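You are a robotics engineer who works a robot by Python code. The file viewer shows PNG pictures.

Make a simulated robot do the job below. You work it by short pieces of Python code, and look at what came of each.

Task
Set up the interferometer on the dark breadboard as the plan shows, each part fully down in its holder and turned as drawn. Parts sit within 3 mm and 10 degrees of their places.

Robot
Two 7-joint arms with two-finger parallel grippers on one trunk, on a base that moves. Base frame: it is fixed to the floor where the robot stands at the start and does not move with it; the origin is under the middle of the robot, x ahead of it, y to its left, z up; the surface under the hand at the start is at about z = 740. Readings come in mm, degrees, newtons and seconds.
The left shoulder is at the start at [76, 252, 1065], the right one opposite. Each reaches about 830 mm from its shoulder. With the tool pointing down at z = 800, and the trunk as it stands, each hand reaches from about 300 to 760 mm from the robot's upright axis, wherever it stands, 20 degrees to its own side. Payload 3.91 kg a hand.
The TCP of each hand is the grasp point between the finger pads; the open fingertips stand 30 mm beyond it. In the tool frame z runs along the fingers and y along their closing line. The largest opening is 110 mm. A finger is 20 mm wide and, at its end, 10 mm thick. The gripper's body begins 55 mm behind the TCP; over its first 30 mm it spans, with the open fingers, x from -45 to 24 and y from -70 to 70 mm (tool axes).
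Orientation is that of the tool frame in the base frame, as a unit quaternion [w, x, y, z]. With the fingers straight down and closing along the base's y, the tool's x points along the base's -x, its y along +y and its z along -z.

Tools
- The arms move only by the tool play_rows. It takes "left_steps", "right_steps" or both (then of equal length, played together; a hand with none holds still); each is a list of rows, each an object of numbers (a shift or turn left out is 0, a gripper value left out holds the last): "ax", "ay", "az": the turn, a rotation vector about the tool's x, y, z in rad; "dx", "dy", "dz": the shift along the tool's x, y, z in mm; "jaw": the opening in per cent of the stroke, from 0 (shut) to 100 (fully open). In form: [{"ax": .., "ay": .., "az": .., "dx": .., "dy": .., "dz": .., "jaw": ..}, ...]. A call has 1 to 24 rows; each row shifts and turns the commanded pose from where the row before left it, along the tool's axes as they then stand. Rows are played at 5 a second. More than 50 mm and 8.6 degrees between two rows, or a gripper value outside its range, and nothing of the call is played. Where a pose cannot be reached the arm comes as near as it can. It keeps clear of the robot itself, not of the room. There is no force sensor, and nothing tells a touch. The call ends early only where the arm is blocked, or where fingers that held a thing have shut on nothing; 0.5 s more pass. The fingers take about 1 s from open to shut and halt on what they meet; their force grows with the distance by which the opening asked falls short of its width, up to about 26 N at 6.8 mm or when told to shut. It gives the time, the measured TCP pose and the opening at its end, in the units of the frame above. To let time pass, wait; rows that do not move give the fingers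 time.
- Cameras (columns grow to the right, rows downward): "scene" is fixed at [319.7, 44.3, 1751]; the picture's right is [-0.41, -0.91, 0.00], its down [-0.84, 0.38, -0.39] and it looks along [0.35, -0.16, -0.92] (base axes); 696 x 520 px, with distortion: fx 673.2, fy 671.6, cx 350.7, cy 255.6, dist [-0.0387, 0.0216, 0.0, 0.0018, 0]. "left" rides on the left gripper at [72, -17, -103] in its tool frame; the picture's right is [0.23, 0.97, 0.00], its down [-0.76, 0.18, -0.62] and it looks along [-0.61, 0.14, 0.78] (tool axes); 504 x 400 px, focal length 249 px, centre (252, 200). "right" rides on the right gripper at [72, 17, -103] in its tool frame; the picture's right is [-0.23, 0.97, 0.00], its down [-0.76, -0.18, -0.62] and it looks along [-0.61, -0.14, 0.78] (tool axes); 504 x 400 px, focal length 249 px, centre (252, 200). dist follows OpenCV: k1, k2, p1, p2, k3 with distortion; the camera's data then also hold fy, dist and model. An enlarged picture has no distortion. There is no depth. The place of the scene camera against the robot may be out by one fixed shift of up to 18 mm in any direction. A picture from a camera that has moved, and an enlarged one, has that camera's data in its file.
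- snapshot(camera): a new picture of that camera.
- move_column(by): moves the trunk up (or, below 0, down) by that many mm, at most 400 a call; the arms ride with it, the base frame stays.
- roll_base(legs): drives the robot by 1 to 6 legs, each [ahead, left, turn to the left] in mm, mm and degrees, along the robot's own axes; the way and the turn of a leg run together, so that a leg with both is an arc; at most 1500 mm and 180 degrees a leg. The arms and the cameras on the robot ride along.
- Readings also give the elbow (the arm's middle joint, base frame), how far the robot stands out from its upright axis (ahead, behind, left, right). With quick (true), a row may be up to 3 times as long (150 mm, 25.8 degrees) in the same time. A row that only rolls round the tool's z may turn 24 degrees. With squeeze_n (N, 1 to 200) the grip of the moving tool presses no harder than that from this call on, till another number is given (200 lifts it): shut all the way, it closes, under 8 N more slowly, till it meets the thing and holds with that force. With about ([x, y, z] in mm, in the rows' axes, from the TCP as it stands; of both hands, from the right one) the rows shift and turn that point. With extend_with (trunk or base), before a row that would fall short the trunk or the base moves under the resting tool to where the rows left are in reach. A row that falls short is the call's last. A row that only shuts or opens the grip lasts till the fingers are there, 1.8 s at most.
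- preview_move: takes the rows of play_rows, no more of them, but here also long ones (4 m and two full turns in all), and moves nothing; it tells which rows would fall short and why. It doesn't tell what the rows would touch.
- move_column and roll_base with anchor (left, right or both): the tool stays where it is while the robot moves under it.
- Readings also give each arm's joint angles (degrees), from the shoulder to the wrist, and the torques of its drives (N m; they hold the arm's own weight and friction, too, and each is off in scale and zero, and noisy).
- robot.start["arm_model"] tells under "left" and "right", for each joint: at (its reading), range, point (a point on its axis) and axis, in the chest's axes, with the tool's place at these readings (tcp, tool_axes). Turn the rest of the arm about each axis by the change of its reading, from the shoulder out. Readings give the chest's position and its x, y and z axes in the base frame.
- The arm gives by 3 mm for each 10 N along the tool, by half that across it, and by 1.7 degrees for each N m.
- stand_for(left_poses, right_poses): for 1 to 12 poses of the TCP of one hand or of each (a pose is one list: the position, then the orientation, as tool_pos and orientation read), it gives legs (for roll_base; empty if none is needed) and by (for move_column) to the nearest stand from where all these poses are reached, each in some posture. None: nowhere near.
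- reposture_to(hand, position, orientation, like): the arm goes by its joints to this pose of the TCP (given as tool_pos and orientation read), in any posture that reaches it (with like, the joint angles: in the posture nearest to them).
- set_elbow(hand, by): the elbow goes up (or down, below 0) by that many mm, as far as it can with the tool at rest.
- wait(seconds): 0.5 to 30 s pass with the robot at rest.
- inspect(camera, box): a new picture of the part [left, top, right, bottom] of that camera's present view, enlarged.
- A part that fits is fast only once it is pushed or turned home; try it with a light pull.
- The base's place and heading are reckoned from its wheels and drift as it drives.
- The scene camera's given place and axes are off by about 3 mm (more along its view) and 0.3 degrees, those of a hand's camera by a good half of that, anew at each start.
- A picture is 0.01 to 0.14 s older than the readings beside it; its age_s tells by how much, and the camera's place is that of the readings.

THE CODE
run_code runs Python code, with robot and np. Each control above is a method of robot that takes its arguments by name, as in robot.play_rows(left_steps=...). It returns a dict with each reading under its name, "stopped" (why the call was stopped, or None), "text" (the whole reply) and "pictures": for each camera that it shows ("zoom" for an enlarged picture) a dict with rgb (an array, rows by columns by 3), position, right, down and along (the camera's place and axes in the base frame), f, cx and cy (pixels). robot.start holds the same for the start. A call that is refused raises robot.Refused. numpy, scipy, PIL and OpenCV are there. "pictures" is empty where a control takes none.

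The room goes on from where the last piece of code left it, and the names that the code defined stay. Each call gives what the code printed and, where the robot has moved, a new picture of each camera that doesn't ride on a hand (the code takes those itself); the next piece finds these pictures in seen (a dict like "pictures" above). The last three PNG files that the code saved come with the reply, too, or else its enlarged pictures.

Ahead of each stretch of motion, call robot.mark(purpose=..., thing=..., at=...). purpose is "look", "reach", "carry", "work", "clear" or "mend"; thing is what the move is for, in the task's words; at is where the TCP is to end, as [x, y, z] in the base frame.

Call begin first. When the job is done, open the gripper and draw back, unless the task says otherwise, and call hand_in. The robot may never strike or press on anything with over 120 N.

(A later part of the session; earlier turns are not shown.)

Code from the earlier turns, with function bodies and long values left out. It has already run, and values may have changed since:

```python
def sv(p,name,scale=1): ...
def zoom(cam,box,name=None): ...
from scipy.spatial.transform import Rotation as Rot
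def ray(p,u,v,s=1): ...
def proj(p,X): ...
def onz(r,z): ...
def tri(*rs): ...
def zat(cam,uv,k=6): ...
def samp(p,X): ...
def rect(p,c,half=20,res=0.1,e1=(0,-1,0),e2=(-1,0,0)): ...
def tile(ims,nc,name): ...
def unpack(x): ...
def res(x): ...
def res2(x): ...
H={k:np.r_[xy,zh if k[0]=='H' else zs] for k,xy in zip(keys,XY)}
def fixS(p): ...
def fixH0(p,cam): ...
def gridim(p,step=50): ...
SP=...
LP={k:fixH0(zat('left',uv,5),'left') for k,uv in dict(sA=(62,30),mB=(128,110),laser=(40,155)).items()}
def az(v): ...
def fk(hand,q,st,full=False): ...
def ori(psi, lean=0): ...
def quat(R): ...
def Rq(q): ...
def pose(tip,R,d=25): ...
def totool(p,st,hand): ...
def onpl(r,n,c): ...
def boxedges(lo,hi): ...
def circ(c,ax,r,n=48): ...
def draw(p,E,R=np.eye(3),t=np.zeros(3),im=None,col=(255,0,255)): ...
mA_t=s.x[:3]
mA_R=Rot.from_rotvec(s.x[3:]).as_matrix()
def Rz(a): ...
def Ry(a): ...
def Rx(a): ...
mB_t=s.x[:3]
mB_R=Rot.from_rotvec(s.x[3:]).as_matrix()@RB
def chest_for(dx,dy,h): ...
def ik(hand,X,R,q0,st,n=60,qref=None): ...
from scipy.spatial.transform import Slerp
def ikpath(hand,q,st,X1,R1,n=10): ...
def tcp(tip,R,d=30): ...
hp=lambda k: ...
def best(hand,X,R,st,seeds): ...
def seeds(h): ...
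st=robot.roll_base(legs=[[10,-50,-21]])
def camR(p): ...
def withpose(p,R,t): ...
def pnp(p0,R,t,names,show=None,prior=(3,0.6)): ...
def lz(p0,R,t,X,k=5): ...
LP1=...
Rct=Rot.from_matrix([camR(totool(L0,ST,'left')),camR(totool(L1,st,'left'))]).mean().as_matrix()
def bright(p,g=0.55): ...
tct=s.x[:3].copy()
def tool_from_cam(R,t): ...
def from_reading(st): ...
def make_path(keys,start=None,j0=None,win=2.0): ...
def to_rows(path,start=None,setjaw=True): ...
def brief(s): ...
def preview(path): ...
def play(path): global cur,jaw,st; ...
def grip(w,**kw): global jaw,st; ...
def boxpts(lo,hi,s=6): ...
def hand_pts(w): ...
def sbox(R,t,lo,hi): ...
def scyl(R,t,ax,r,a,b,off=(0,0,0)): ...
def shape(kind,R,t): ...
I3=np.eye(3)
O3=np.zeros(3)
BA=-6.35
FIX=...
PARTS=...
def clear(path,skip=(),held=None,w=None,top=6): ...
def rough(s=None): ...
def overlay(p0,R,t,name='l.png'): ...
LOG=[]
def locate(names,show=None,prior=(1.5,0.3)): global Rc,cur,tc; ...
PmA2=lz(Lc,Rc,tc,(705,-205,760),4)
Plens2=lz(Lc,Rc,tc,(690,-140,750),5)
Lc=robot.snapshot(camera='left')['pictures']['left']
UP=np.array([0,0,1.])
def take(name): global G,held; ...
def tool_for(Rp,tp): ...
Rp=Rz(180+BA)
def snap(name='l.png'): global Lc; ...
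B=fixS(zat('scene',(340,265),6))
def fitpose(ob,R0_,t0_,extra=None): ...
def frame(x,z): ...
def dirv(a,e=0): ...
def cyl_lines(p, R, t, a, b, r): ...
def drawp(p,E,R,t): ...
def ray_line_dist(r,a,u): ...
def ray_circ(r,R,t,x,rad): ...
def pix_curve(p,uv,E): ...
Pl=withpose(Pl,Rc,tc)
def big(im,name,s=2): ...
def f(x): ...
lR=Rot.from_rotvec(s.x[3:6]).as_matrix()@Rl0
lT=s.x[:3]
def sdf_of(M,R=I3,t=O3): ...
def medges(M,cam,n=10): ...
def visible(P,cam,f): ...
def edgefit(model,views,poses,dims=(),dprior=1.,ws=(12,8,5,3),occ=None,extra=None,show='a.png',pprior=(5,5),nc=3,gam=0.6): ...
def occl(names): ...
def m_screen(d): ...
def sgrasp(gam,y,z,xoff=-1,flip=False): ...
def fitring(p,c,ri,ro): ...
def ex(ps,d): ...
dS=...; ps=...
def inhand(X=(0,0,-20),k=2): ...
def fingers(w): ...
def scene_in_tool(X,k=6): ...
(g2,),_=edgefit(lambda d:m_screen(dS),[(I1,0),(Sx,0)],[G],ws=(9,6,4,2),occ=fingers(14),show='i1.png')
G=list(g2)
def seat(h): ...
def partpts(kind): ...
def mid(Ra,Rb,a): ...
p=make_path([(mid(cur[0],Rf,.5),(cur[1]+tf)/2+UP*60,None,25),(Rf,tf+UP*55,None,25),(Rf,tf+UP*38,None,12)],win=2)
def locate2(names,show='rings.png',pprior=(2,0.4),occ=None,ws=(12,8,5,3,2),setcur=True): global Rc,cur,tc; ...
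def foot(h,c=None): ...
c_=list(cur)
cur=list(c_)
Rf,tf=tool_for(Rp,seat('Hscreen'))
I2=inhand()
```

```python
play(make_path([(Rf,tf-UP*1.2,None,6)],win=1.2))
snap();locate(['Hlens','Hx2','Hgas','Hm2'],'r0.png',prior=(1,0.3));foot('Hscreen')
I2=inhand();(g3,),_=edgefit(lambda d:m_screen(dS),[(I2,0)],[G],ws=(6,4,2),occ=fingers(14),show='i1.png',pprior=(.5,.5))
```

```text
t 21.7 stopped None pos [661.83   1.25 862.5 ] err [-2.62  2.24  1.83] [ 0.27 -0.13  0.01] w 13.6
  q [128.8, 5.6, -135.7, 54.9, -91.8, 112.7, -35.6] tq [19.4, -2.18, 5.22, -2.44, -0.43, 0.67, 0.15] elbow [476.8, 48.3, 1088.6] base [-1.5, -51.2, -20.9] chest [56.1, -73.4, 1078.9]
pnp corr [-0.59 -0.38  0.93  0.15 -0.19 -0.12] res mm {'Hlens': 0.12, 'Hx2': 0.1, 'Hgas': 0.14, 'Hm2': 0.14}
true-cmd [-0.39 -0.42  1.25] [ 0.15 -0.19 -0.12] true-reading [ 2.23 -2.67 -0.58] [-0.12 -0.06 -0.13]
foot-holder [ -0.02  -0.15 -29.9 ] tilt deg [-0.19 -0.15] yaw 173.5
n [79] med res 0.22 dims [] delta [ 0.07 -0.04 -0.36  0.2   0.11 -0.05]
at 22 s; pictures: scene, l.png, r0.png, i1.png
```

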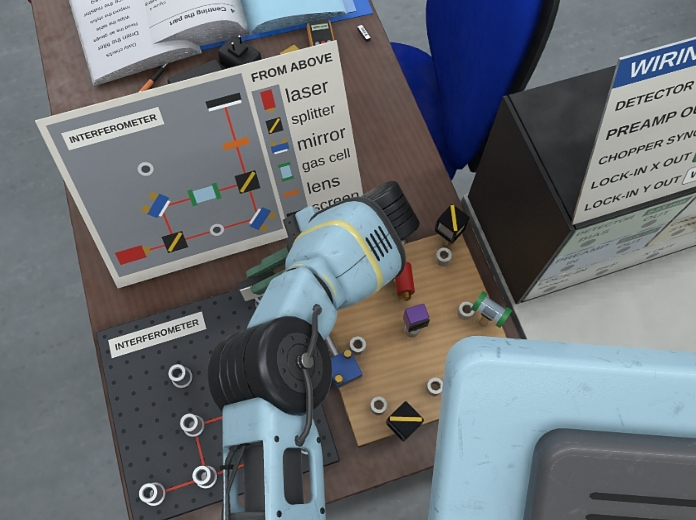

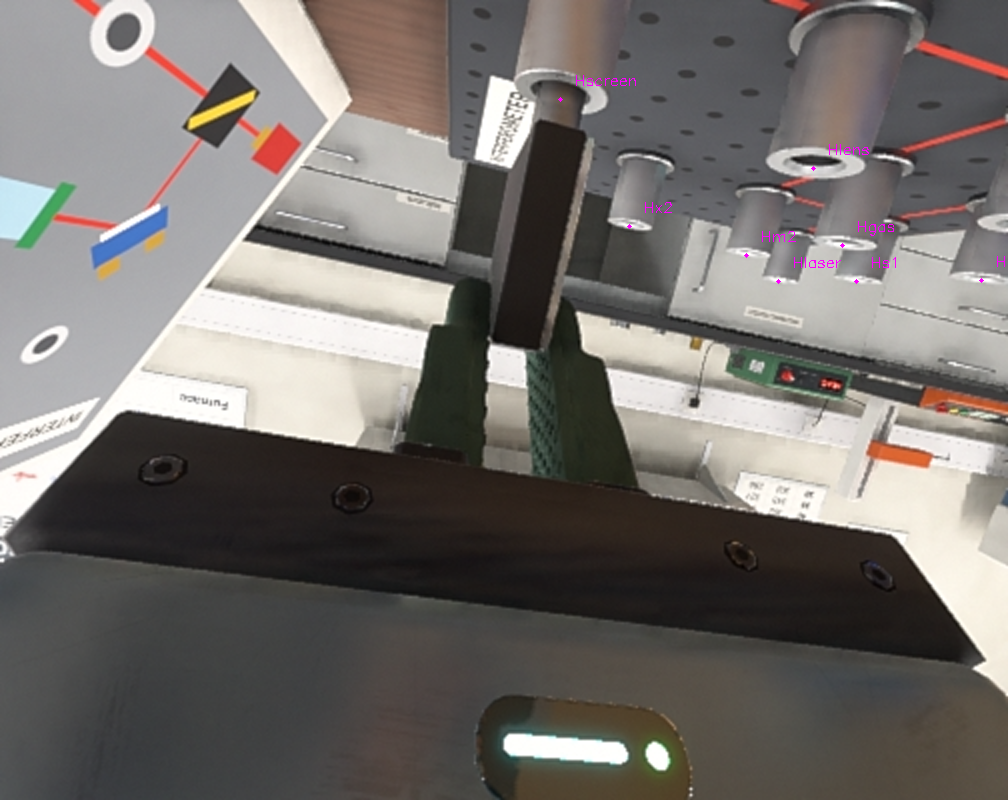

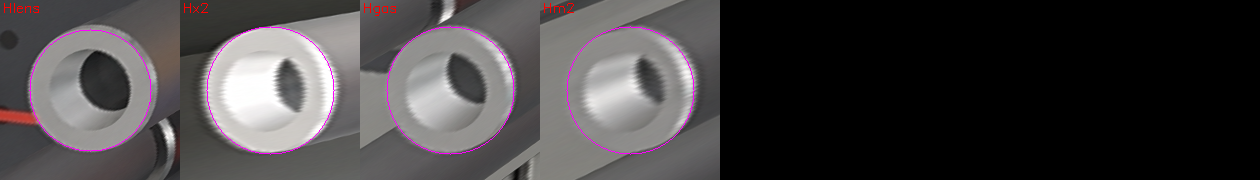

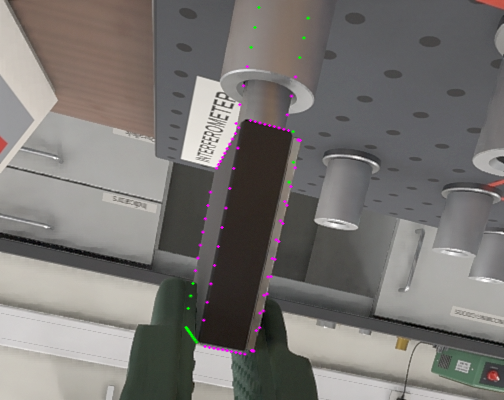

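```python
def m_lens(d):return [('c',0,d[0],-d[1],d[1]),('c',0,d[2],-d[1]-.001,d[1]+.001),('c',2,6.35,d[3],-18)]
scr0=sdf_of(m_screen(dS),*ps[0])
for p_ in(Plens2,LP1['screen']):
    def mk(p_):
        def mask(uv):
            D=np.array([ray(p_,*u)[1] for u in uv]);L=np.linalg.norm(ps[0][1]-p_['position'])+np.arange(-60,90,2.)
            return scr0((p_['position']+D[:,None]*L[None,:,None]).reshape(-1,3)).reshape(len(uv),-1).min(1)>1
        return mask
    p_['mask']=mk(p_)
(pl,),dL=edgefit(m_lens,[(B,0),(Pl,0),(Plens2,0),(LP1['screen'],0)],[(lR,lT+[0,0,-1])],[21,6,14,-66],dprior=1.5,ws=(14,10,7,5,3,2),occ=occl(['s20']),show='f1.png',nc=2)
print(pl,pl[1]+dL[3]*pl[0][:,2])
def m_mirror(d):return [('b',(d[0],-d[2],-d[3]),(d[1],d[2],d[3])),('c',0,d[4],0,d[5]),('c',0,d[6],d[7],0,(0,d[8],-d[8])),('c',0,d[6],d[7],0,(0,-d[8],d[8])),('c',2,6.35,d[9],-18)]
pm,dM=edgefit(m_mirror,[(SP['mA'],0),(LP1['mA'],0),(PmA2,0),(SP['mB'],1),(LP1['mB'],1),(LP['mB'],1)],[(mA_R,mA_t),(mB_R,mB_t)],[-8,8,21,21,15,10,5.5,-21,13.7,-68],dprior=1.5,ws=(12,9,7,5,3,2),occ=occl(['s10']),show='f2.png')
print(pm)
_=robot.snapshot(camera='scene')
```

```text
n [88, 112, 28, 36] med res 0.28 dims [ 21.04   6.    14.07 -66.62] delta [ 0.01  0.67  1.7   4.23  0.92 -0.12]
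(array([[-0.83,  0.24, -0.5 ],
       [-0.55, -0.37,  0.75],
       [-0.  ,  0.9 ,  0.44]]), array([ 662.15, -102.38,  774.98])) [ 695.19 -152.21  745.6 ]
n [163, 170, 134, 177, 183, 126] med res 0.37 dims [-12.37   4.04  21.1   21.34  16.37   7.8    5.03 -24.6   14.04 -67.65] delta [ 0.22 -1.23 -1.32  1.33  2.05 -0.12 -0.41 -0.45 -1.28 -0.13 -2.74  0.7 ]
[(array([[-0.38,  0.86,  0.35],
       [-0.15, -0.43,  0.89],
       [ 0.91,  0.29,  0.29]]), array([ 714.14, -187.23,  763.45])), (array([[-0.02,  0.03, -1.  ],
       [-0.01, -1.  , -0.03],
       [-1.  ,  0.01,  0.02]]), array([517.2 , -48.26, 760.66]))]
at 22 s; pictures: f1.png
```

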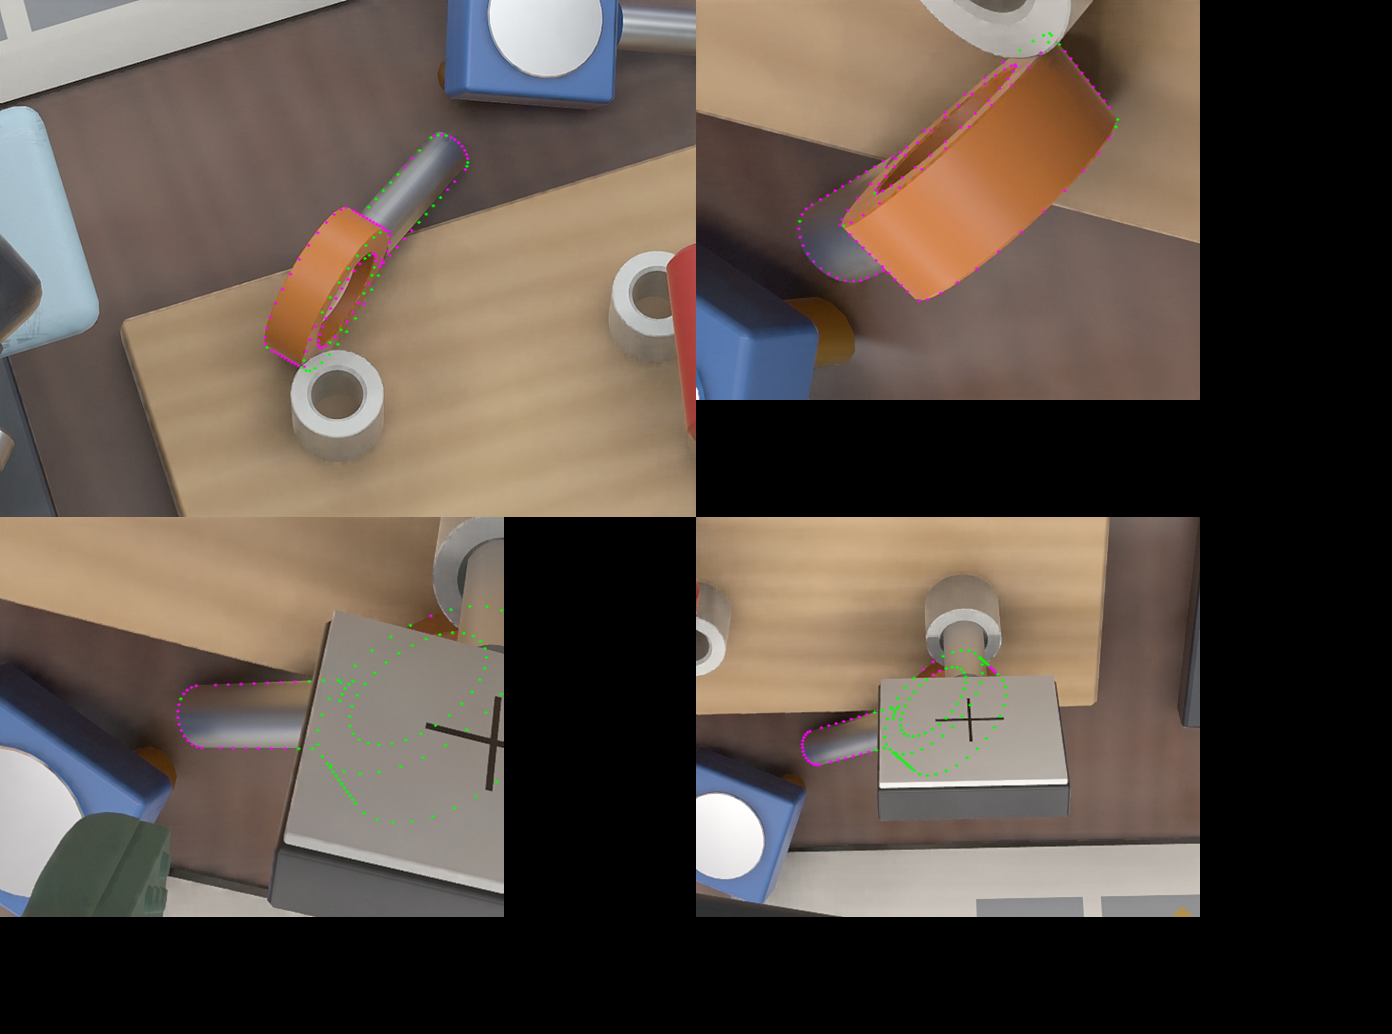

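View /workdir/runs/start0/f2.png

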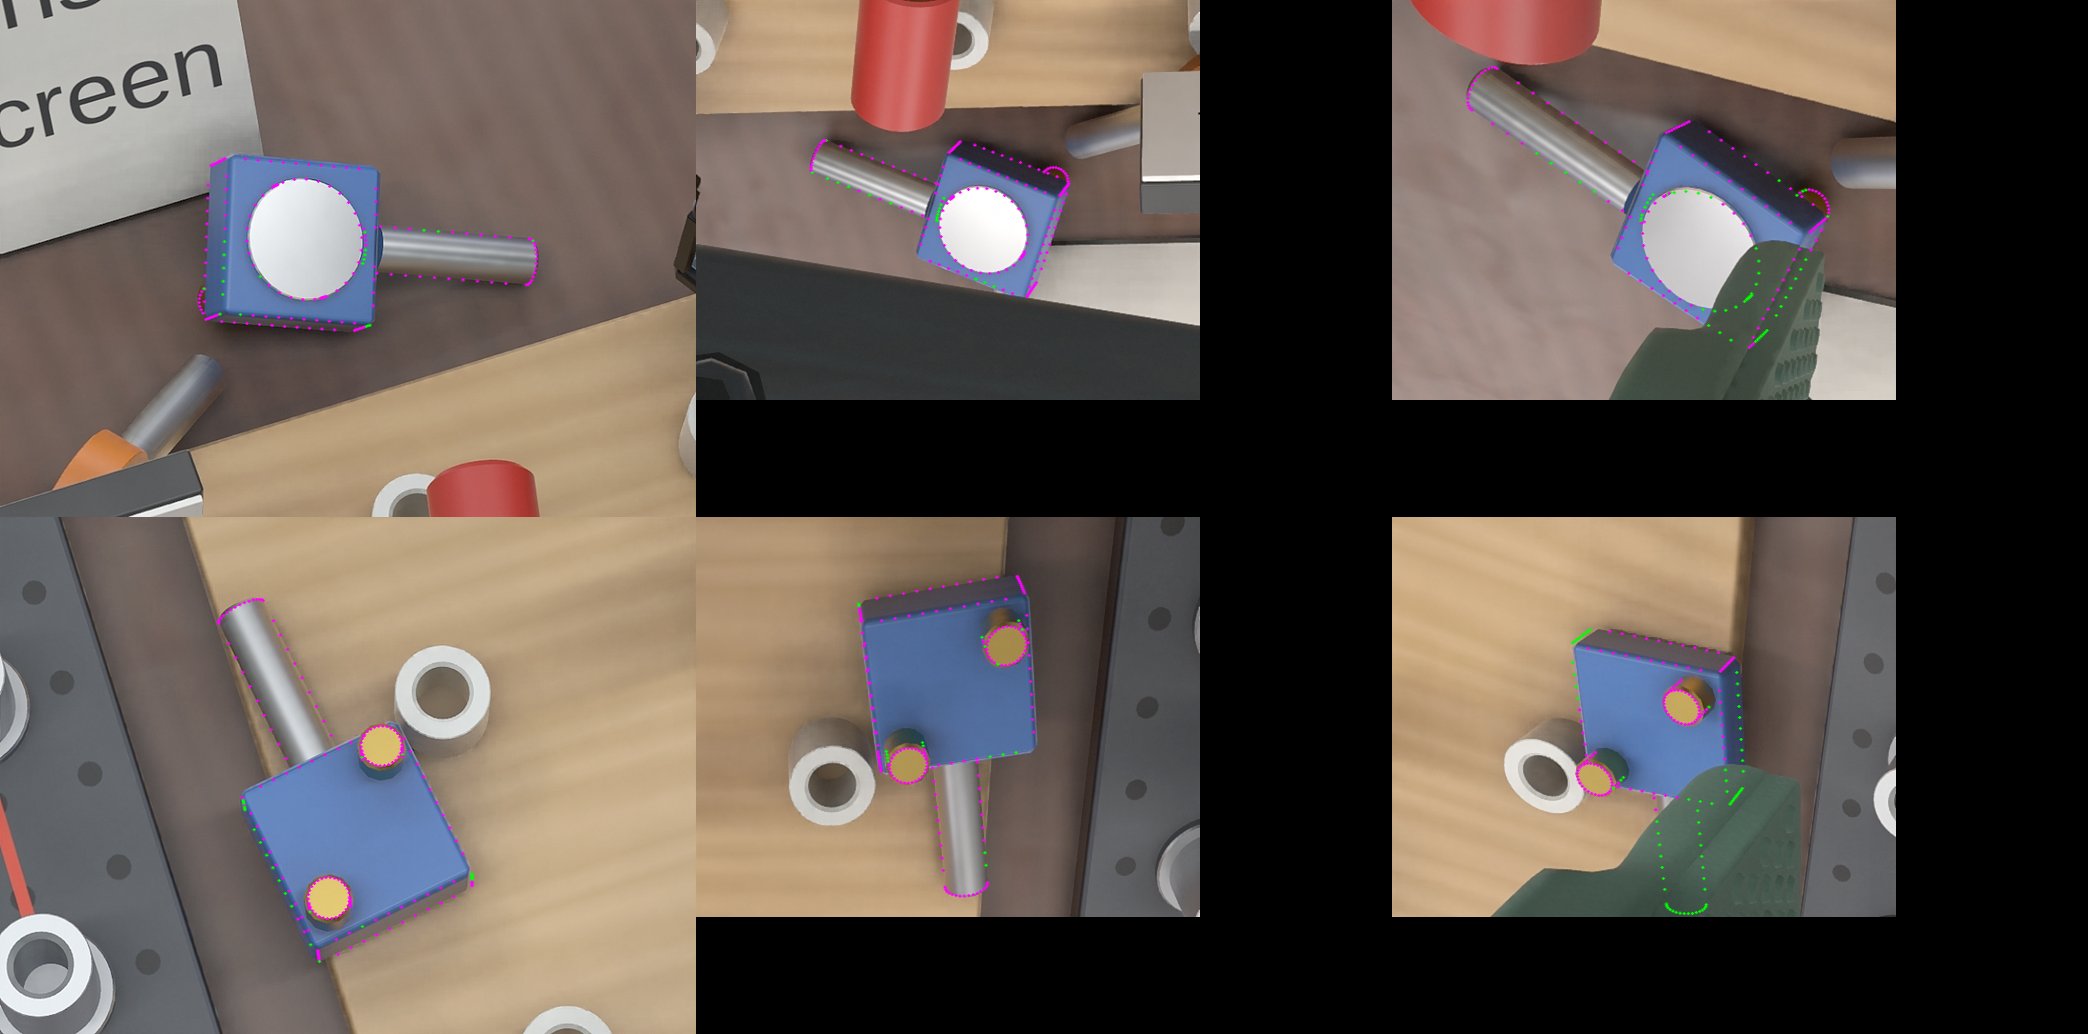

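```python
lR,lT=pl;(mA_R,mA_t),(mB_R,mB_t)=pm
dL=np.array([21,6,14,-67]);dM=np.array([-12.2,4,21.05,21.1,16.1,7.9,5,-24.3,14,-67.2])
MOD={'screen':m_screen(dS),'lens':m_lens(dL),'mirror':m_mirror(dM),'split':[('b',(-18,-18,-21),(18,18,22)),('c',2,6.35,-67,-15)],
'laser':[('c',0,13.5,-25,22),('c',0,6.5,22,31.5),('b',(-11,-8,-21),(11,8,-10)),('c',2,6.35,-67,-15)],
'gas':[('c',0,16,-25,-17),('c',0,16,17,25),('c',0,12.5,-20,20),('b',(-11,-8,-21),(11,8,-10)),('c',2,6.35,-67,-15)],'dump':[('b',(-20,-17,-21),(16,17,21)),('c',2,6.35,-67,-15)]}
def shape(kind,R,t):return sdf_of(MOD[kind],R,np.array(t,float))
FIX['tray']=sbox(Rz(BA),H['s11'],(-140,-134,-35),(140,134,-18.4))
PARTS['screen']=('screen',Rp,seat('Hscreen'));PARTS['lens']=('lens',lR,lT);PARTS['mA']=('mirror',mA_R,mA_t);PARTS['mB']=('mirror',mB_R,mB_t)
for k in('sA','sB','laser','gas','dump'):PARTS[k][2][2]=821
def seat(h):return H[h]+UP*37
def foot(h,c=None):
    c=c or cur;R=c[0]@G[0];t=c[0]@G[1]+c[1];print('foot-holder',t-67*R[:,2]-H[h],'tilt deg',np.degrees(R[:2,2]),'yaw',round(az(R[:,0]),1));return t-67*R[:,2]-H[h]
for lean in(40,45,50,55):
    Gr=ori(-90,lean);gt=tcp(-Gr[:,2]*5,Gr,29);Rg=lR@Gr;tg=lR@gt+lT
    print(lean,clear([(Rg,tg,24)],skip=['lens'],top=4))
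    for yaw in(180+BA,BA):print('   ',yaw,clear([(Rz(yaw)@Gr,Rz(yaw)@gt+seat('Hlens'),24)],skip=['lens'],top=3))
```

```text
40 [(('body', 'screen'), (-4.9, 0)), (('f+', 's20'), (2.1, 0)), (('f-', 's20'), (19.2, 0)), (('f+', 'tray'), (20.5, 0))]
    173.65 [(('f+', 'Hlens'), (33.8, 0)), (('f-', 'Hlens'), (33.8, 0)), (('cam', 'dump'), (41.2, 0))]
    -6.35 [(('f+', 'Hlens'), (33.8, 0)), (('f-', 'Hlens'), (33.8, 0)), (('f+', 'screen'), (42.3, 0))]
45 [(('body', 'screen'), (1.4, 0)), (('f+', 's20'), (3.1, 0)), (('f-', 's20'), (19.3, 0)), (('f+', 'tray'), (21.5, 0))]
    173.65 [(('cam', 'laser'), (26.3, 0)), (('cam', 'dump'), (31.8, 0)), (('f+', 'Hlens'), (32.9, 0))]
    -6.35 [(('f+', 'Hlens'), (32.9, 0)), (('f-', 'Hlens'), (32.9, 0)), (('f+', 'screen'), (42.3, 0))]
50 [(('f+', 's20'), (4.0, 0)), (('body', 'screen'), (7.8, 0)), (('f-', 's20'), (19.5, 0)), (('f+', 'tray'), (22.4, 0))]
    173.65 [(('cam', 'laser'), (12.3, 0)), (('cam', 'dump'), (27.8, 0)), (('f+', 'Hlens'), (32.0, 0))]
    -6.35 [(('f+', 'Hlens'), (32.0, 0)), (('f-', 'Hlens'), (32.0, 0)), (('f+', 'screen'), (42.3, 0))]
55 [(('f+', 's20'), (4.9, 0)), (('body', 'screen'), (15.7, 0)), (('f-', 's20'), (19.8, 0)), (('f+', 'tray'), (23.3, 0))]
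    173.65 [(('cam', 'laser'), (4.1, 0)), (('cam', 'dump'), (24.6, 0)), (('f+', 'Hlens'), (31.2, 0))]
    -6.35 [(('f+', 'Hlens'), (31.2, 0)), (('f-', 'Hlens'), (31.2, 0)), (('cam', 'Hx2'), (34.5, 0))]
at 22 s; pictures: none, as the robot has not moved
```

```python
fl=lambda v:[float(a) for a in v]
Gr=ori(-90,50);gt=tcp(-Gr[:,2]*4,Gr,29);Rg=lR@Gr;tg=lR@gt+lT;pre=tg-Rg[:,2]*35
back=cur[1]+UP*32-cur[0][:,2]*15
robot.mark(purpose='clear',thing='screen',at=fl(back))
grip(26)
p=make_path([(cur[0],back,None,18),(Rg,pre-Rg[:,2]*45,None,30),(Rg,pre,None,22)],win=1.6)
print(len(p),preview(p),clear(p))
assert clear(p)[0][1][0]>3
play(p[:2]);robot.mark(purpose='reach',thing='lens',at=fl(tg));play(p[2:]);snap()
```

```text
t 22.5 stopped None pos [661.83   1.45 862.5 ] err [-2.23  2.87  0.58] [0.12 0.06 0.13] w 25.5
  q [128.8, 5.6, -135.7, 54.8, -91.8, 112.7, -35.6] tq [18.88, -2.46, 5.6, -2.77, -0.57, 0.51, 0.27] elbow [476.0, 49.5, 1083.3] base [-1.5, -51.2, -20.9] chest [56.0, -73.3, 1078.9]
17 every row is in reach [(('f-', 'screen'), (6.1, 0)), (('f+', 'screen'), (6.4, 0)), (('f+', 'lens'), (18.4, 16)), (('f-', 'lens'), (18.4, 16)), (('body', 'screen'), (29.0, 16)), (('cam', 'lens'), (33.7, 0))]
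t 23.3 stopped None pos [660.77  -6.84 880.6 ] err [-2.57  1.23 -0.48] [-0.06  0.12  0.06] w 25.5
  q [130.6, 5.3, -135.1, 55.4, -91.3, 114.2, -36.4] tq [19.9, -1.94, 6.04, -3.1, -0.6, 0.43, 0.26] elbow [474.6, 46.2, 1097.4] base [-1.6, -51.2, -20.9] chest [55.8, -73.4, 1078.9]
t 26.8 stopped None pos [650.6  -86.07 842.  ] err [-2.43  2.85  0.99] [-0.34  0.04  0.1 ] w 25.5
  q [130.5, 36.2, -110.8, 85.8, -84.8, 61.4, 13.2] tq [16.83, -2.77, 10.59, -0.47, -0.04, -0.34, 0.21] elbow [490.7, 219.4, 1101.0] base [-1.5, -51.2, -20.9] chest [55.8, -71.1, 1080.0]
at 27 s; pictures: scene, l.png
```

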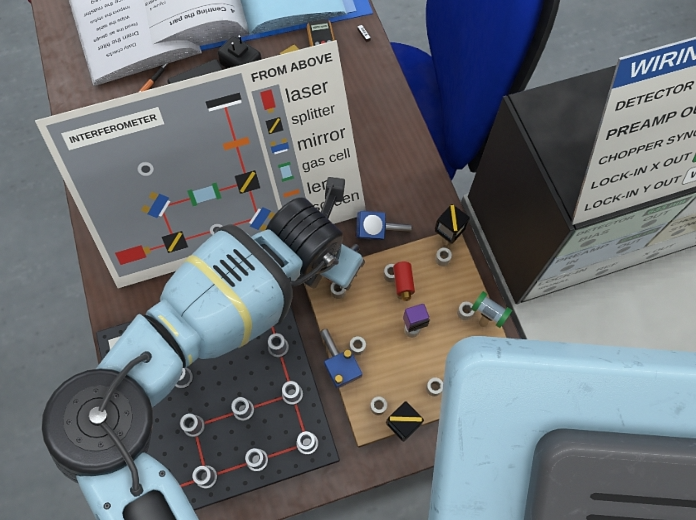

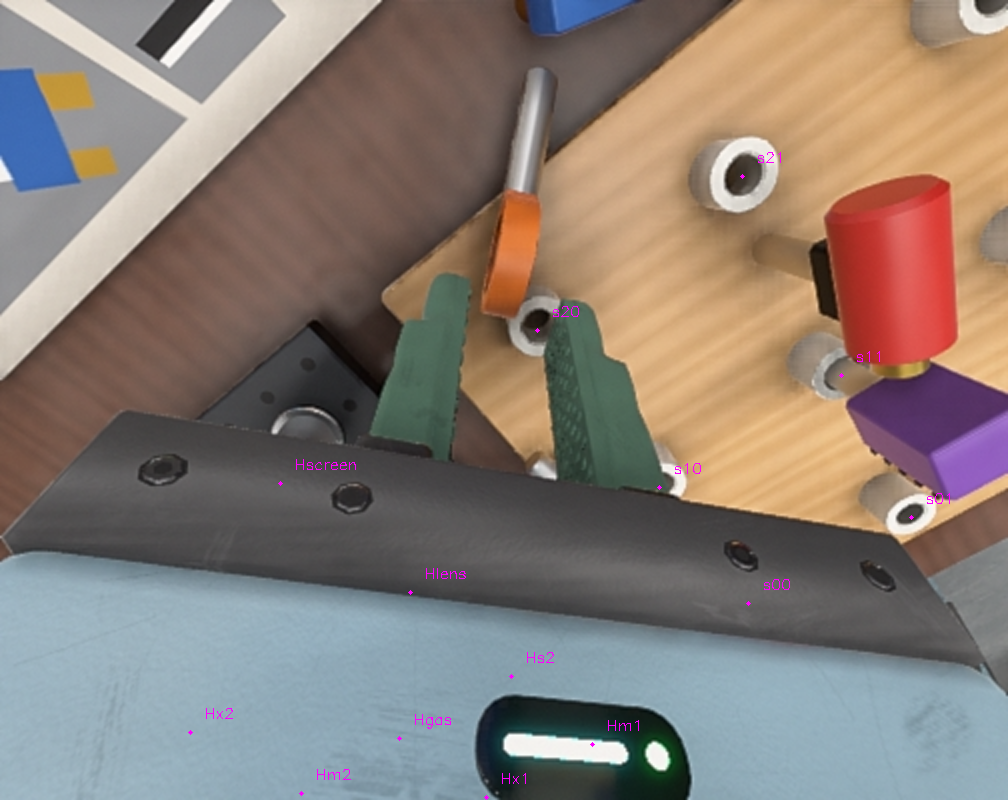

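```python
def locate(names,show=None,prior=(2,0.15)):
    global cur,Rc,tc
    Rr,tr=from_reading(st);R0_=Rot.from_rotvec(np.radians([-0.08,-0.06,-0.07])).as_matrix()@Rr;t0_=(cur[1]+tr+[1.8,-1,-0.2])/2
    Rc,tc,o=pnp(Lc,R0_@Rct,t0_+R0_@tct,names,show,prior);R,t=tool_from_cam(Rc,tc)
    print('true-cmd',t-cur[1],np.degrees(Rot.from_matrix(R@cur[0].T).as_rotvec()),'true-reading',t-tr,np.degrees(Rot.from_matrix(R@Rr.T).as_rotvec()))
    LOG.append((Rc,tc,st['left_tool_pos'],st['left_orientation'],len(names)));cur=[R,t]
locate(['s21','s01','s20'],'r0.png')
Q=lz(Lc,Rc,tc,lT-20*lR[:,2],2.6)
(pl2,),_=edgefit(lambda d:MOD['lens'],[(Q,0),(B,0),(Pl,0)],[pl],ws=(7,5,3,2),occ=occl(['s20']),show='f1.png')
Plaser3=lz(Lc,Rc,tc,(589,-180,805),3)
sv(Plaser3,'a.png',1.5)
```

```text
pnp corr [ 0.08  0.6   1.07  0.09 -0.12  0.11] res mm {'s21': 0.25, 's01': 0.06, 's20': 0.25}
true-cmd [-0.04  1.64  1.42] [-0.32 -0.14  0.13] true-reading [ 2.4  -1.21  0.43] [ 0.01 -0.18  0.04]
n [91, 104, 98] med res 0.53 dims [] delta [ 0.19  0.01 -0.13 -0.6   0.47  0.23]
at 27 s; pictures: r0.png, a.png
```

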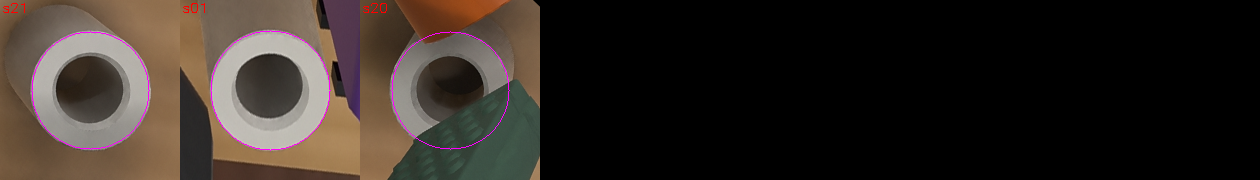

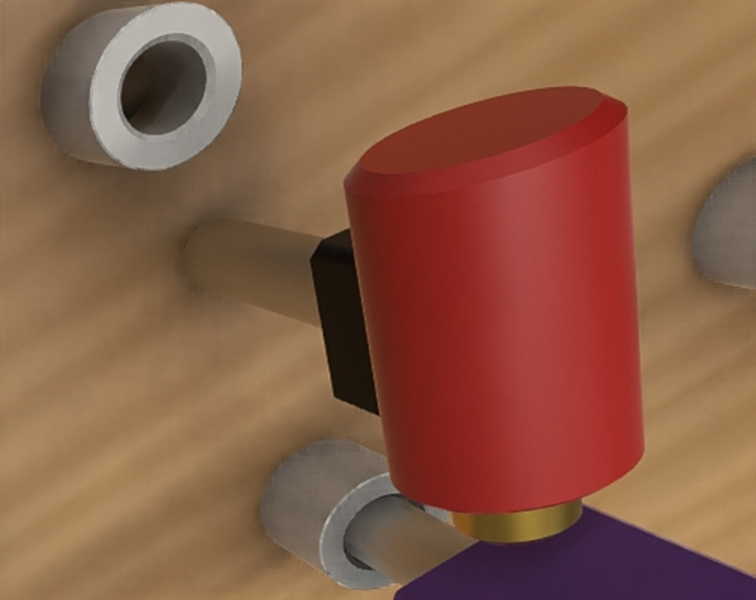

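```python
lR,lT=pl2;PARTS['lens']=('lens',lR,lT);Rg=lR@Gr;tg=lR@gt+lT
p=make_path([(Rg,tg-Rg[:,2]*24,23,14),(Rg,tg,22,14)],win=1.2);print(clear(p))
play(p);grip(0);take('lens')
def refit(show='i1.png',ws=(9,6,4,2),pprior=(1,1),extra_views=(),k=2,X=(0,0,-22),occ=None):
    global G
    I=inhand(X,k);(g,),_=edgefit(lambda d:MOD[held[1]],[(I,0)]+[(v,0) for v in extra_views],[G],ws=ws,occ=occ or fingers(st['left_gripper_width']),show=show,pprior=pprior)
    print('foot in tool',g[1]-67*g[0][:,2],'was',G[1]-67*G[0][:,2]);G=list(g)
refit('i0.png')
assert 10.5<st['left_gripper_width']<13
Rf,tf=tool_for(Rp,seat('Hlens'));robot.mark(purpose='carry',thing='lens',at=fl(tf))
play(make_path([(cur[0],cur[1]+UP*50,None,18)],win=1.4));refit()
```

```text
[(('f+', 's20'), (3.1, 3)), (('f+', 'lens'), (5.0, 3)), (('f-', 'lens'), (5.0, 3)), (('body', 'screen'), (7.1, 3)), (('f-', 's20'), (18.6, 3)), (('f-', 'tray'), (21.1, 3))]
t 28.1 stopped None pos [656.54 -94.72 804.9 ] err [-1.61  0.8  -1.96] [ 0.28  0.35 -0.05] w 22.6
  q [127.5, 33.4, -112.8, 81.5, -84.2, 57.7, 11.7] tq [17.46, -2.76, 10.39, -0.35, 0.01, -0.33, 0.29] elbow [491.0, 202.3, 1086.7] base [-1.5, -51.2, -20.9] chest [55.5, -72.8, 1078.1]
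t 28.6 stopped None pos [656.54 -94.82 804.9 ] err [-1.61  0.7  -1.96] [ 0.28  0.35 -0.05] w 11.8
  q [127.5, 33.4, -112.8, 81.5, -84.2, 57.6, 11.7] tq [17.52, -2.89, 11.28, -0.5, -0.03, -0.24, 0.22] elbow [491.0, 202.3, 1086.7] base [-1.5, -51.2, -20.9] chest [55.5, -72.8, 1078.1]
n [77] med res 0.16 dims [] delta [ 0.04  0.12  0.09  0.17 -0.19  0.05]
foot in tool [51.23  0.04 76.33] was [51.32  0.   76.07]
t 29.9 stopped None pos [657.04 -95.02 855.6 ] err [-1.11  0.49 -1.26] [-0.02  0.26 -0.06] w 11.8
  q [131.7, 34.6, -110.5, 82.9, -81.8, 62.8, 11.3] tq [17.48, -2.94, 11.0, -1.0, 0.08, -0.27, 0.2] elbow [488.2, 210.6, 1104.1] base [-1.5, -51.2, -20.9] chest [55.5, -72.7, 1078.1]
n [78] med res 0.18 dims [] delta [ 0.16 -0.02 -0.49  0.03  0.    0.03]
foot in tool [51.38  0.02 75.84] was [51.23  0.04 76.33]
at 30 s; pictures: scene, i0.png, i1.png
```

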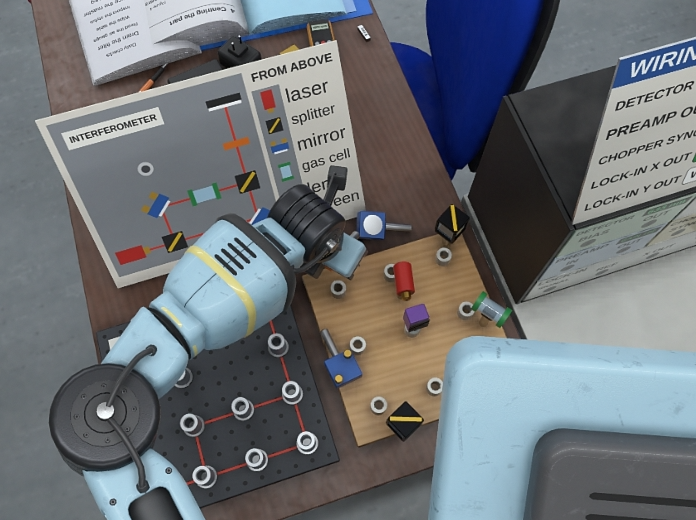

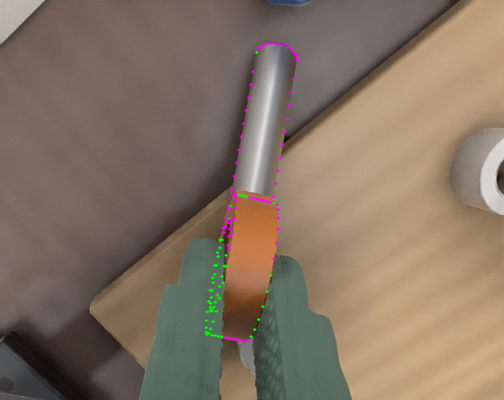

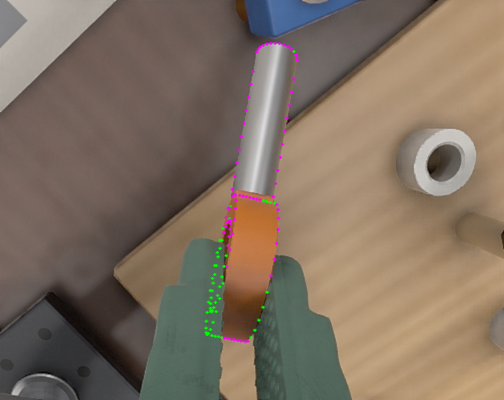

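```python
G[1]=G[1]+[-0.1,0,0.3]
Rf,tf=tool_for(Rp,seat('Hlens'))
p=make_path([(mid(cur[0],Rf,.45),np.r_[(0.55*cur[1]+0.45*tf)[:2]+[-10,-5],tf[2]+62],None,25),(Rf,tf+UP*58,None,25),(Rf,tf+UP*38,None,12)],win=2)
c=clear(p,w=12,held=partpts('lens'));print(len(p),preview(p+[(Rf,tf,0)]),c)
assert c[0][1][0]>7
play(p);snap()
```

```text
13 every row is in reach [(('part', 'Hlens'), (9.0, 12)), (('part', 'mA'), (31.1, 0)), (('part', 's20'), (35.8, 0)), (('part', 'tray'), (40.6, 0)), (('part', 'screen'), (43.4, 5)), (('part', 'board'), (46.0, 12))]
t 32.9 stopped None pos [587.44   3.08 886.6 ] err [-0.85  1.    0.25] [ 0.49  0.1  -0.08] w 11.8
  q [139.2, 18.1, -127.5, 85.3, -83.5, 109.1, -17.7] tq [17.23, -2.34, 8.55, -2.07, -0.35, 0.46, 0.19] elbow [481.8, 120.8, 1146.9] base [-1.5, -51.2, -20.9] chest [55.5, -72.7, 1078.1]
at 33 s; pictures: scene, l.png
```

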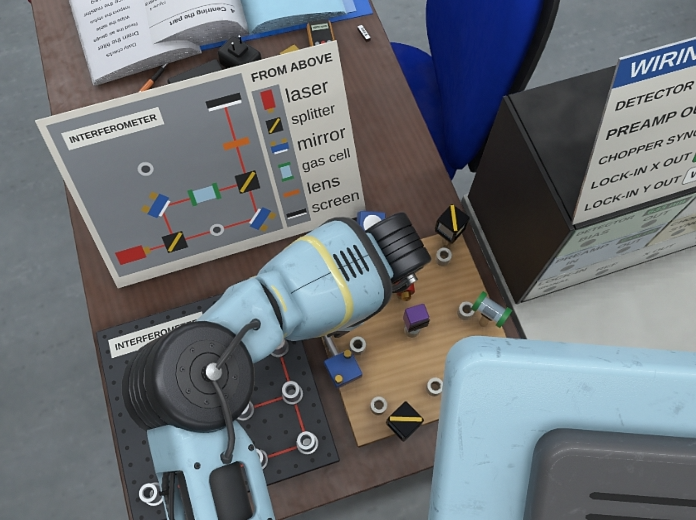

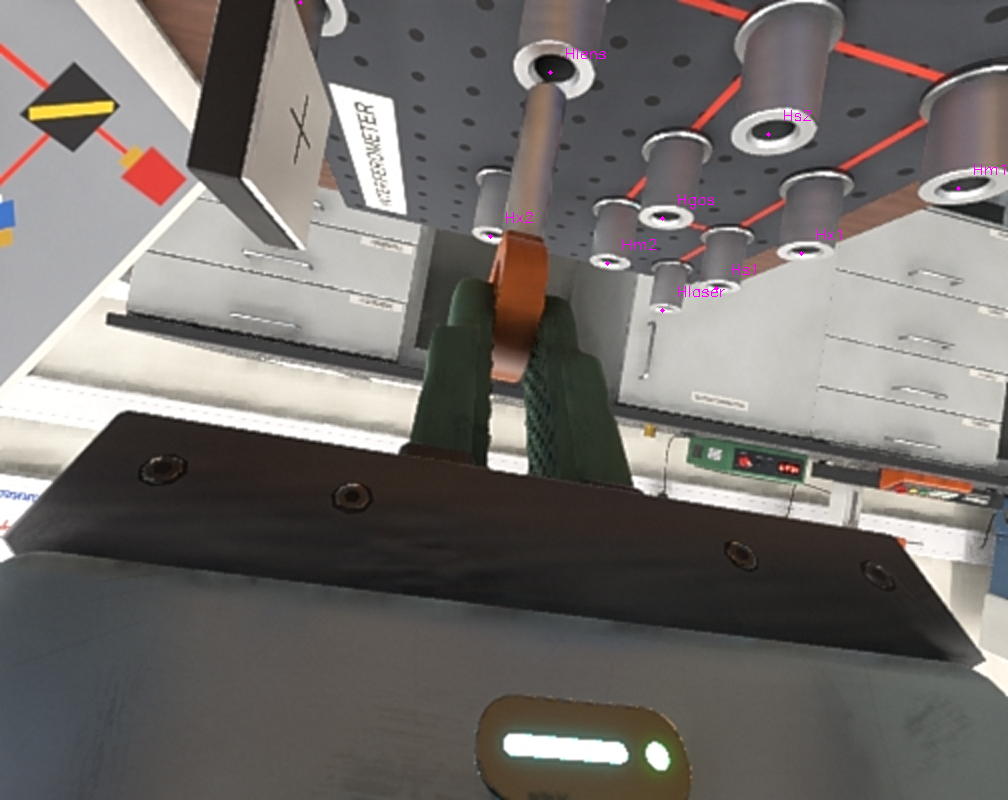

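```python
N=['Hlens','Hs2','Hgas','Hm2','Hx1','Hm1']
locate(N,'r0.png');refit(pprior=(.2,.3),ws=(6,4,2));e=foot('Hlens')
assert np.hypot(*e[:2])<4
Rf,tf=tool_for(Rp,seat('Hlens'))
play(make_path([(Rf,tf+UP*34,None,4),(Rf,tf+UP*22,None,5)],win=1))
snap();locate(N[1:],'r0.png');refit(pprior=(.2,.3),ws=(6,4,2));e=foot('Hlens')
```

```text
pnp corr [ 0.18  0.19 -0.19 -0.11 -0.01 -0.04] res mm {'Hlens': 0.03, 'Hs2': 0.04, 'Hgas': 0.05, 'Hm2': 0.04, 'Hx1': 0.05, 'Hm1': 0.01}
true-cmd [ 0.75  0.18 -0.41] [ 0.29  0.03 -0.19] true-reading [ 1.6  -0.83 -0.67] [-0.19 -0.07 -0.11]
n [80] med res 0.27 dims [] delta [-0.03  0.02 -0.08  0.09  0.04  0.02]
foot in tool [51.28 -0.01 76.03] was [51.28  0.02 76.14]
foot-holder [0.8  0.53 7.79] tilt deg [-0.   -0.25] yaw 173.4
t 34.2 stopped None pos [586.83   1.79 871.4 ] err [-1.53 -0.31  1.14] [0.16 0.16 0.23] w 11.8
  q [137.5, 17.8, -127.8, 84.6, -83.9, 108.1, -16.8] tq [16.9, -3.74, 9.27, -1.52, 0.12, 0.12, 0.24] elbow [486.9, 117.5, 1136.5] base [-1.5, -51.2, -20.9] chest [55.5, -72.6, 1078.1]
pnp corr [-0.24  0.14  0.02 -0.05 -0.02  0.07] res mm {'Hs2': 0.07, 'Hgas': 0.03, 'Hm2': 0.02, 'Hx1': 0.04, 'Hm1': 0.07}
true-cmd [-0.25 -0.53  0.39] [0.04 0.09 0.23] true-reading [ 1.28 -0.22 -0.76] [-0.13 -0.08 -0.  ]
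n [65] med res 0.27 dims [] delta [-0.1  -0.06 -0.09  0.11 -0.   -0.06]
foot in tool [51.18 -0.2  75.94] was [51.28 -0.01 76.03]
foot-holder [-0.29 -0.48 -7.47] tilt deg [-0.03 -0.03] yaw 173.8
at 34 s; pictures: scene, l.png, r0.png, i1.png
```

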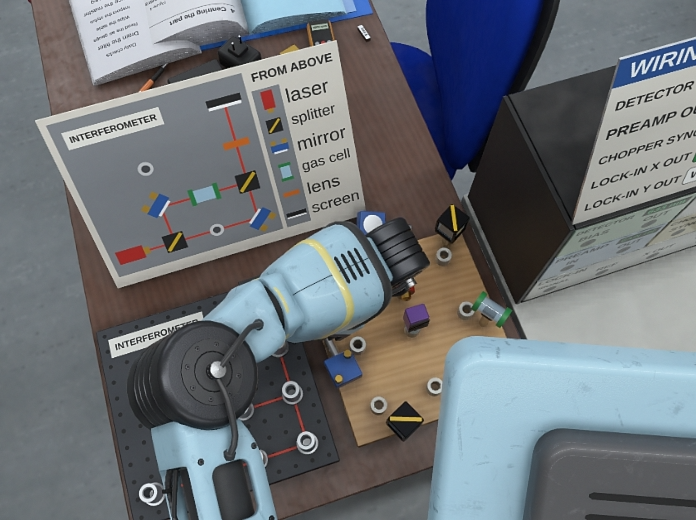

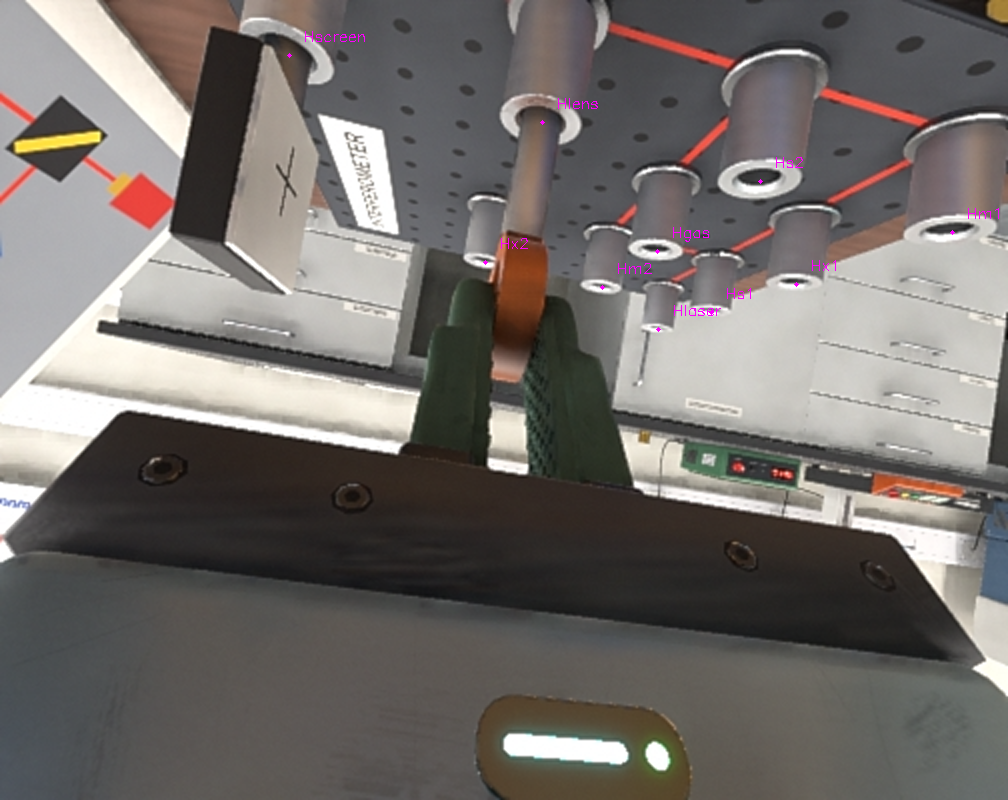

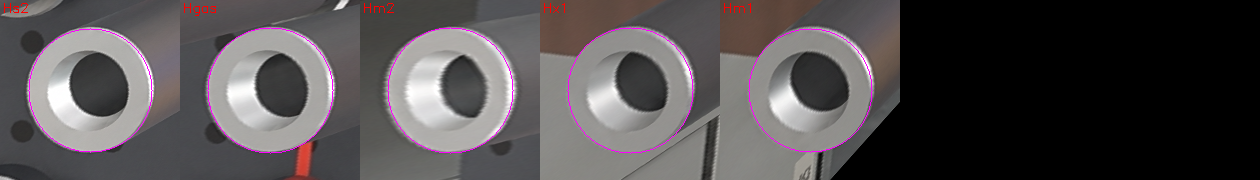

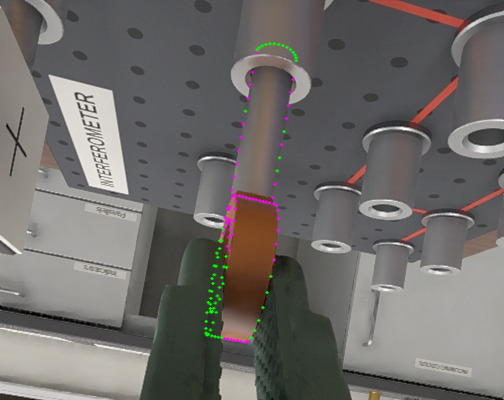

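```python
play(make_path([(Rf,tf-UP*1.2,None,6)],win=1.2))
snap();locate(N[1:],None);refit(pprior=(.3,.3),ws=(6,4,2),show=None);e=foot('Hlens')
PARTS['lens']=('lens',Rp,seat('Hlens'))
Rm1=Rz(BA+45);Rm2=Rz(BA-135)
gx,gz=np.meshgrid(np.arange(-11.2,3,.5)+.25,np.arange(-20,20,.5)+.25);GPm=np.stack([gx.ravel(),0*gx.ravel(),gz.ravel()],1)
def overlap(Gr,gt):
    L=(GPm-gt)@Gr;m=(abs(L[:,0])<9.7)&(L[:,2]<29);return m.sum()/4,GPm[m].mean(0)
for lean in(35,45,55):
  for tip in((-8,0,0),(-11,0,-3)):
    Gr=ori(180,lean);gt=tcp(tip,Gr,29)
    print('mA',lean,tip,overlap(Gr,gt),clear([(mA_R@Gr,mA_R@gt+mA_t,52)],skip=['mA'],top=4))
    print('     ',clear([(Rm1@Gr,Rm1@gt+seat('Hm1'),54)],top=2))
  for tip in((-3,0,2),(-1,0,0)):
    Gr=ori(0,lean);gt=tcp(tip,Gr,29)
    print('mB',lean,tip,overlap(Gr,gt),clear([(mB_R@Gr,mB_R@gt+mB_t,52)],skip=['mB','sA'],top=4))
```

```text
t 35.6 stopped None pos [585.43   2.   846.7 ] err [-2.93 -0.1  -0.36] [ 0.2   0.19 -0.2 ] w 11.8
  q [134.9, 17.2, -128.4, 83.7, -85.5, 106.4, -16.3] tq [15.83, -1.89, 8.17, -1.05, -0.05, 0.01, 0.18] elbow [487.4, 115.7, 1122.7] base [-1.5, -51.2, -20.9] chest [55.4, -72.7, 1078.1]
pnp corr [ 0.14 -0.11  0.46 -0.02 -0.07 -0.01] res mm {'Hs2': 0.02, 'Hgas': 0.03, 'Hm2': 0.01, 'Hx1': 0.05, 'Hm1': 0.06}
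true-cmd [-0.4  -0.66  0.14] [ 0.1   0.06 -0.28] true-reading [ 2.53 -0.56  0.49] [-0.1  -0.13 -0.08]
n [57] med res 0.21 dims [] delta [ 0.03 -0.01 -0.11  0.05  0.01  0.01]
foot in tool [51.21 -0.24 75.82] was [51.18 -0.2  75.94]
foot-holder [ -0.14  -0.66 -30.84] tilt deg [-0.09 -0.08] yaw 173.3
mA 35 (-8, 0, 0) (np.float64(298.75), array([-3.22,  0.  ,  8.3 ])) [(('body', 'plan'), (-3.3, 0)), (('f+', 'table'), (-0.7, 0)), (('f-', 'plan'), (1.2, 0)), (('f+', 'tray'), (9.7, 0))]
      [(('f+', 'Hm1'), (33.7, 0)), (('f-', 'Hm1'), (33.7, 0))]
mA 35 (-11, 0, -3) (np.float64(348.0), array([-3.83,  0.  ,  6.98])) [(('f+', 'table'), (-4.3, 0)), (('body', 'plan'), (-3.5, 0)), (('f-', 'plan'), (0.6, 0)), (('f+', 'tray'), (10.1, 0))]
      [(('f+', 'Hm1'), (31.1, 0)), (('f-', 'Hm1'), (31.1, 0))]
mB 35 (-3, 0, 2) (np.float64(235.25), array([-5.44,  0.  ,  9.5 ])) [(('f+', 'tray'), (1.3, 0)), (('f+', 's10'), (5.5, 0)), (('f-', 'tray'), (10.0, 0)), (('f-', 'board'), (10.4, 0))]
mB 35 (-1, 0, 0) (np.float64(284.75), array([-4.98,  0.  ,  8.18])) [(('f+', 'tray'), (-0.8, 0)), (('f+', 's10'), (3.5, 0)), (('f-', 'tray'), (9.8, 0)), (('f-', 'board'), (10.0, 0))]
mA 45 (-8, 0, 0) (np.float64(285.0), array([-2.84,  0.  ,  7.27])) [(('f+', 'table'), (0.6, 0)), (('f-', 'plan'), (1.4, 0)), (('body', 'plan'), (7.8, 0)), (('f+', 'tray'), (9.4, 0))]
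      [(('f+', 'Hm1'), (32.6, 0)), (('f-', 'Hm1'), (32.6, 0))]
mA 45 (-11, 0, -3) (np.float64(336.0), array([-3.46,  0.  ,  5.58])) [(('f+', 'table'), (-3.0, 0)), (('f-', 'plan'), (1.2, 0)), (('body', 'plan'), (5.7, 0)), (('f+', 'tray'), (9.5, 0))]
      [(('f+', 'Hm1'), (30.2, 0)), (('f-', 'Hm1'), (30.2, 0))]
mB 45 (-3, 0, 2) (np.float64(216.25), array([-6.06,  0.  ,  8.44])) [(('f+', 'tray'), (2.3, 0)), (('f+', 's10'), (4.3, 0)), (('f-', 'tray'), (9.9, 0)), (('f-', 'board'), (10.8, 0))]
mB 45 (-1, 0, 0) (np.float64(265.25), array([-5.46,  0.  ,  6.91])) [(('f+', 'tray'), (0.2, 0)), (('f+', 's10'), (2.4, 0)), (('f-', 'tray'), (9.9, 0)), (('f-', 'board'), (10.3, 0))]
mA 55 (-8, 0, 0) (np.float64(261.75), array([-2.6 ,  0.  ,  5.53])) [(('f-', 'plan'), (1.2, 0)), (('f+', 'table'), (2.1, 0)), (('f+', 'tray'), (9.0, 0)), (('f-', 'table'), (19.7, 0))]
      [(('f+', 'Hm1'), (31.8, 0)), (('f-', 'Hm1'), (31.8, 0))]
mA 55 (-11, 0, -3) (np.float64(308.25), array([-3.34,  0.  ,  3.24])) [(('f+', 'table'), (-1.5, 0)), (('f-', 'plan'), (2.1, 0)), (('f+', 'tray'), (8.7, 0)), (('f-', 'table'), (16.1, 0))]
      [(('f+', 'Hm1'), (29.4, 0)), (('f-', 'Hm1'), (29.4, 0))]
mB 55 (-3, 0, 2) (np.float64(194.5), array([-6.47,  0.  ,  7.1 ])) [(('f+', 's10'), (3.4, 0)), (('f+', 'tray'), (3.5, 0)), (('f-', 'tray'), (10.1, 0)), (('f-', 'board'), (11.3, 0))]
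mB 55 (-1, 0, 0) (np.float64(240.25), array([-5.66,  0.  ,  5.36])) [(('f+', 's10'), (1.4, 0)), (('f+', 'tray'), (1.5, 0)), (('f-', 'tray'), (9.9, 0)), (('f-', 'board'), (10.6, 0))]
at 36 s; pictures: scene, l.png
```

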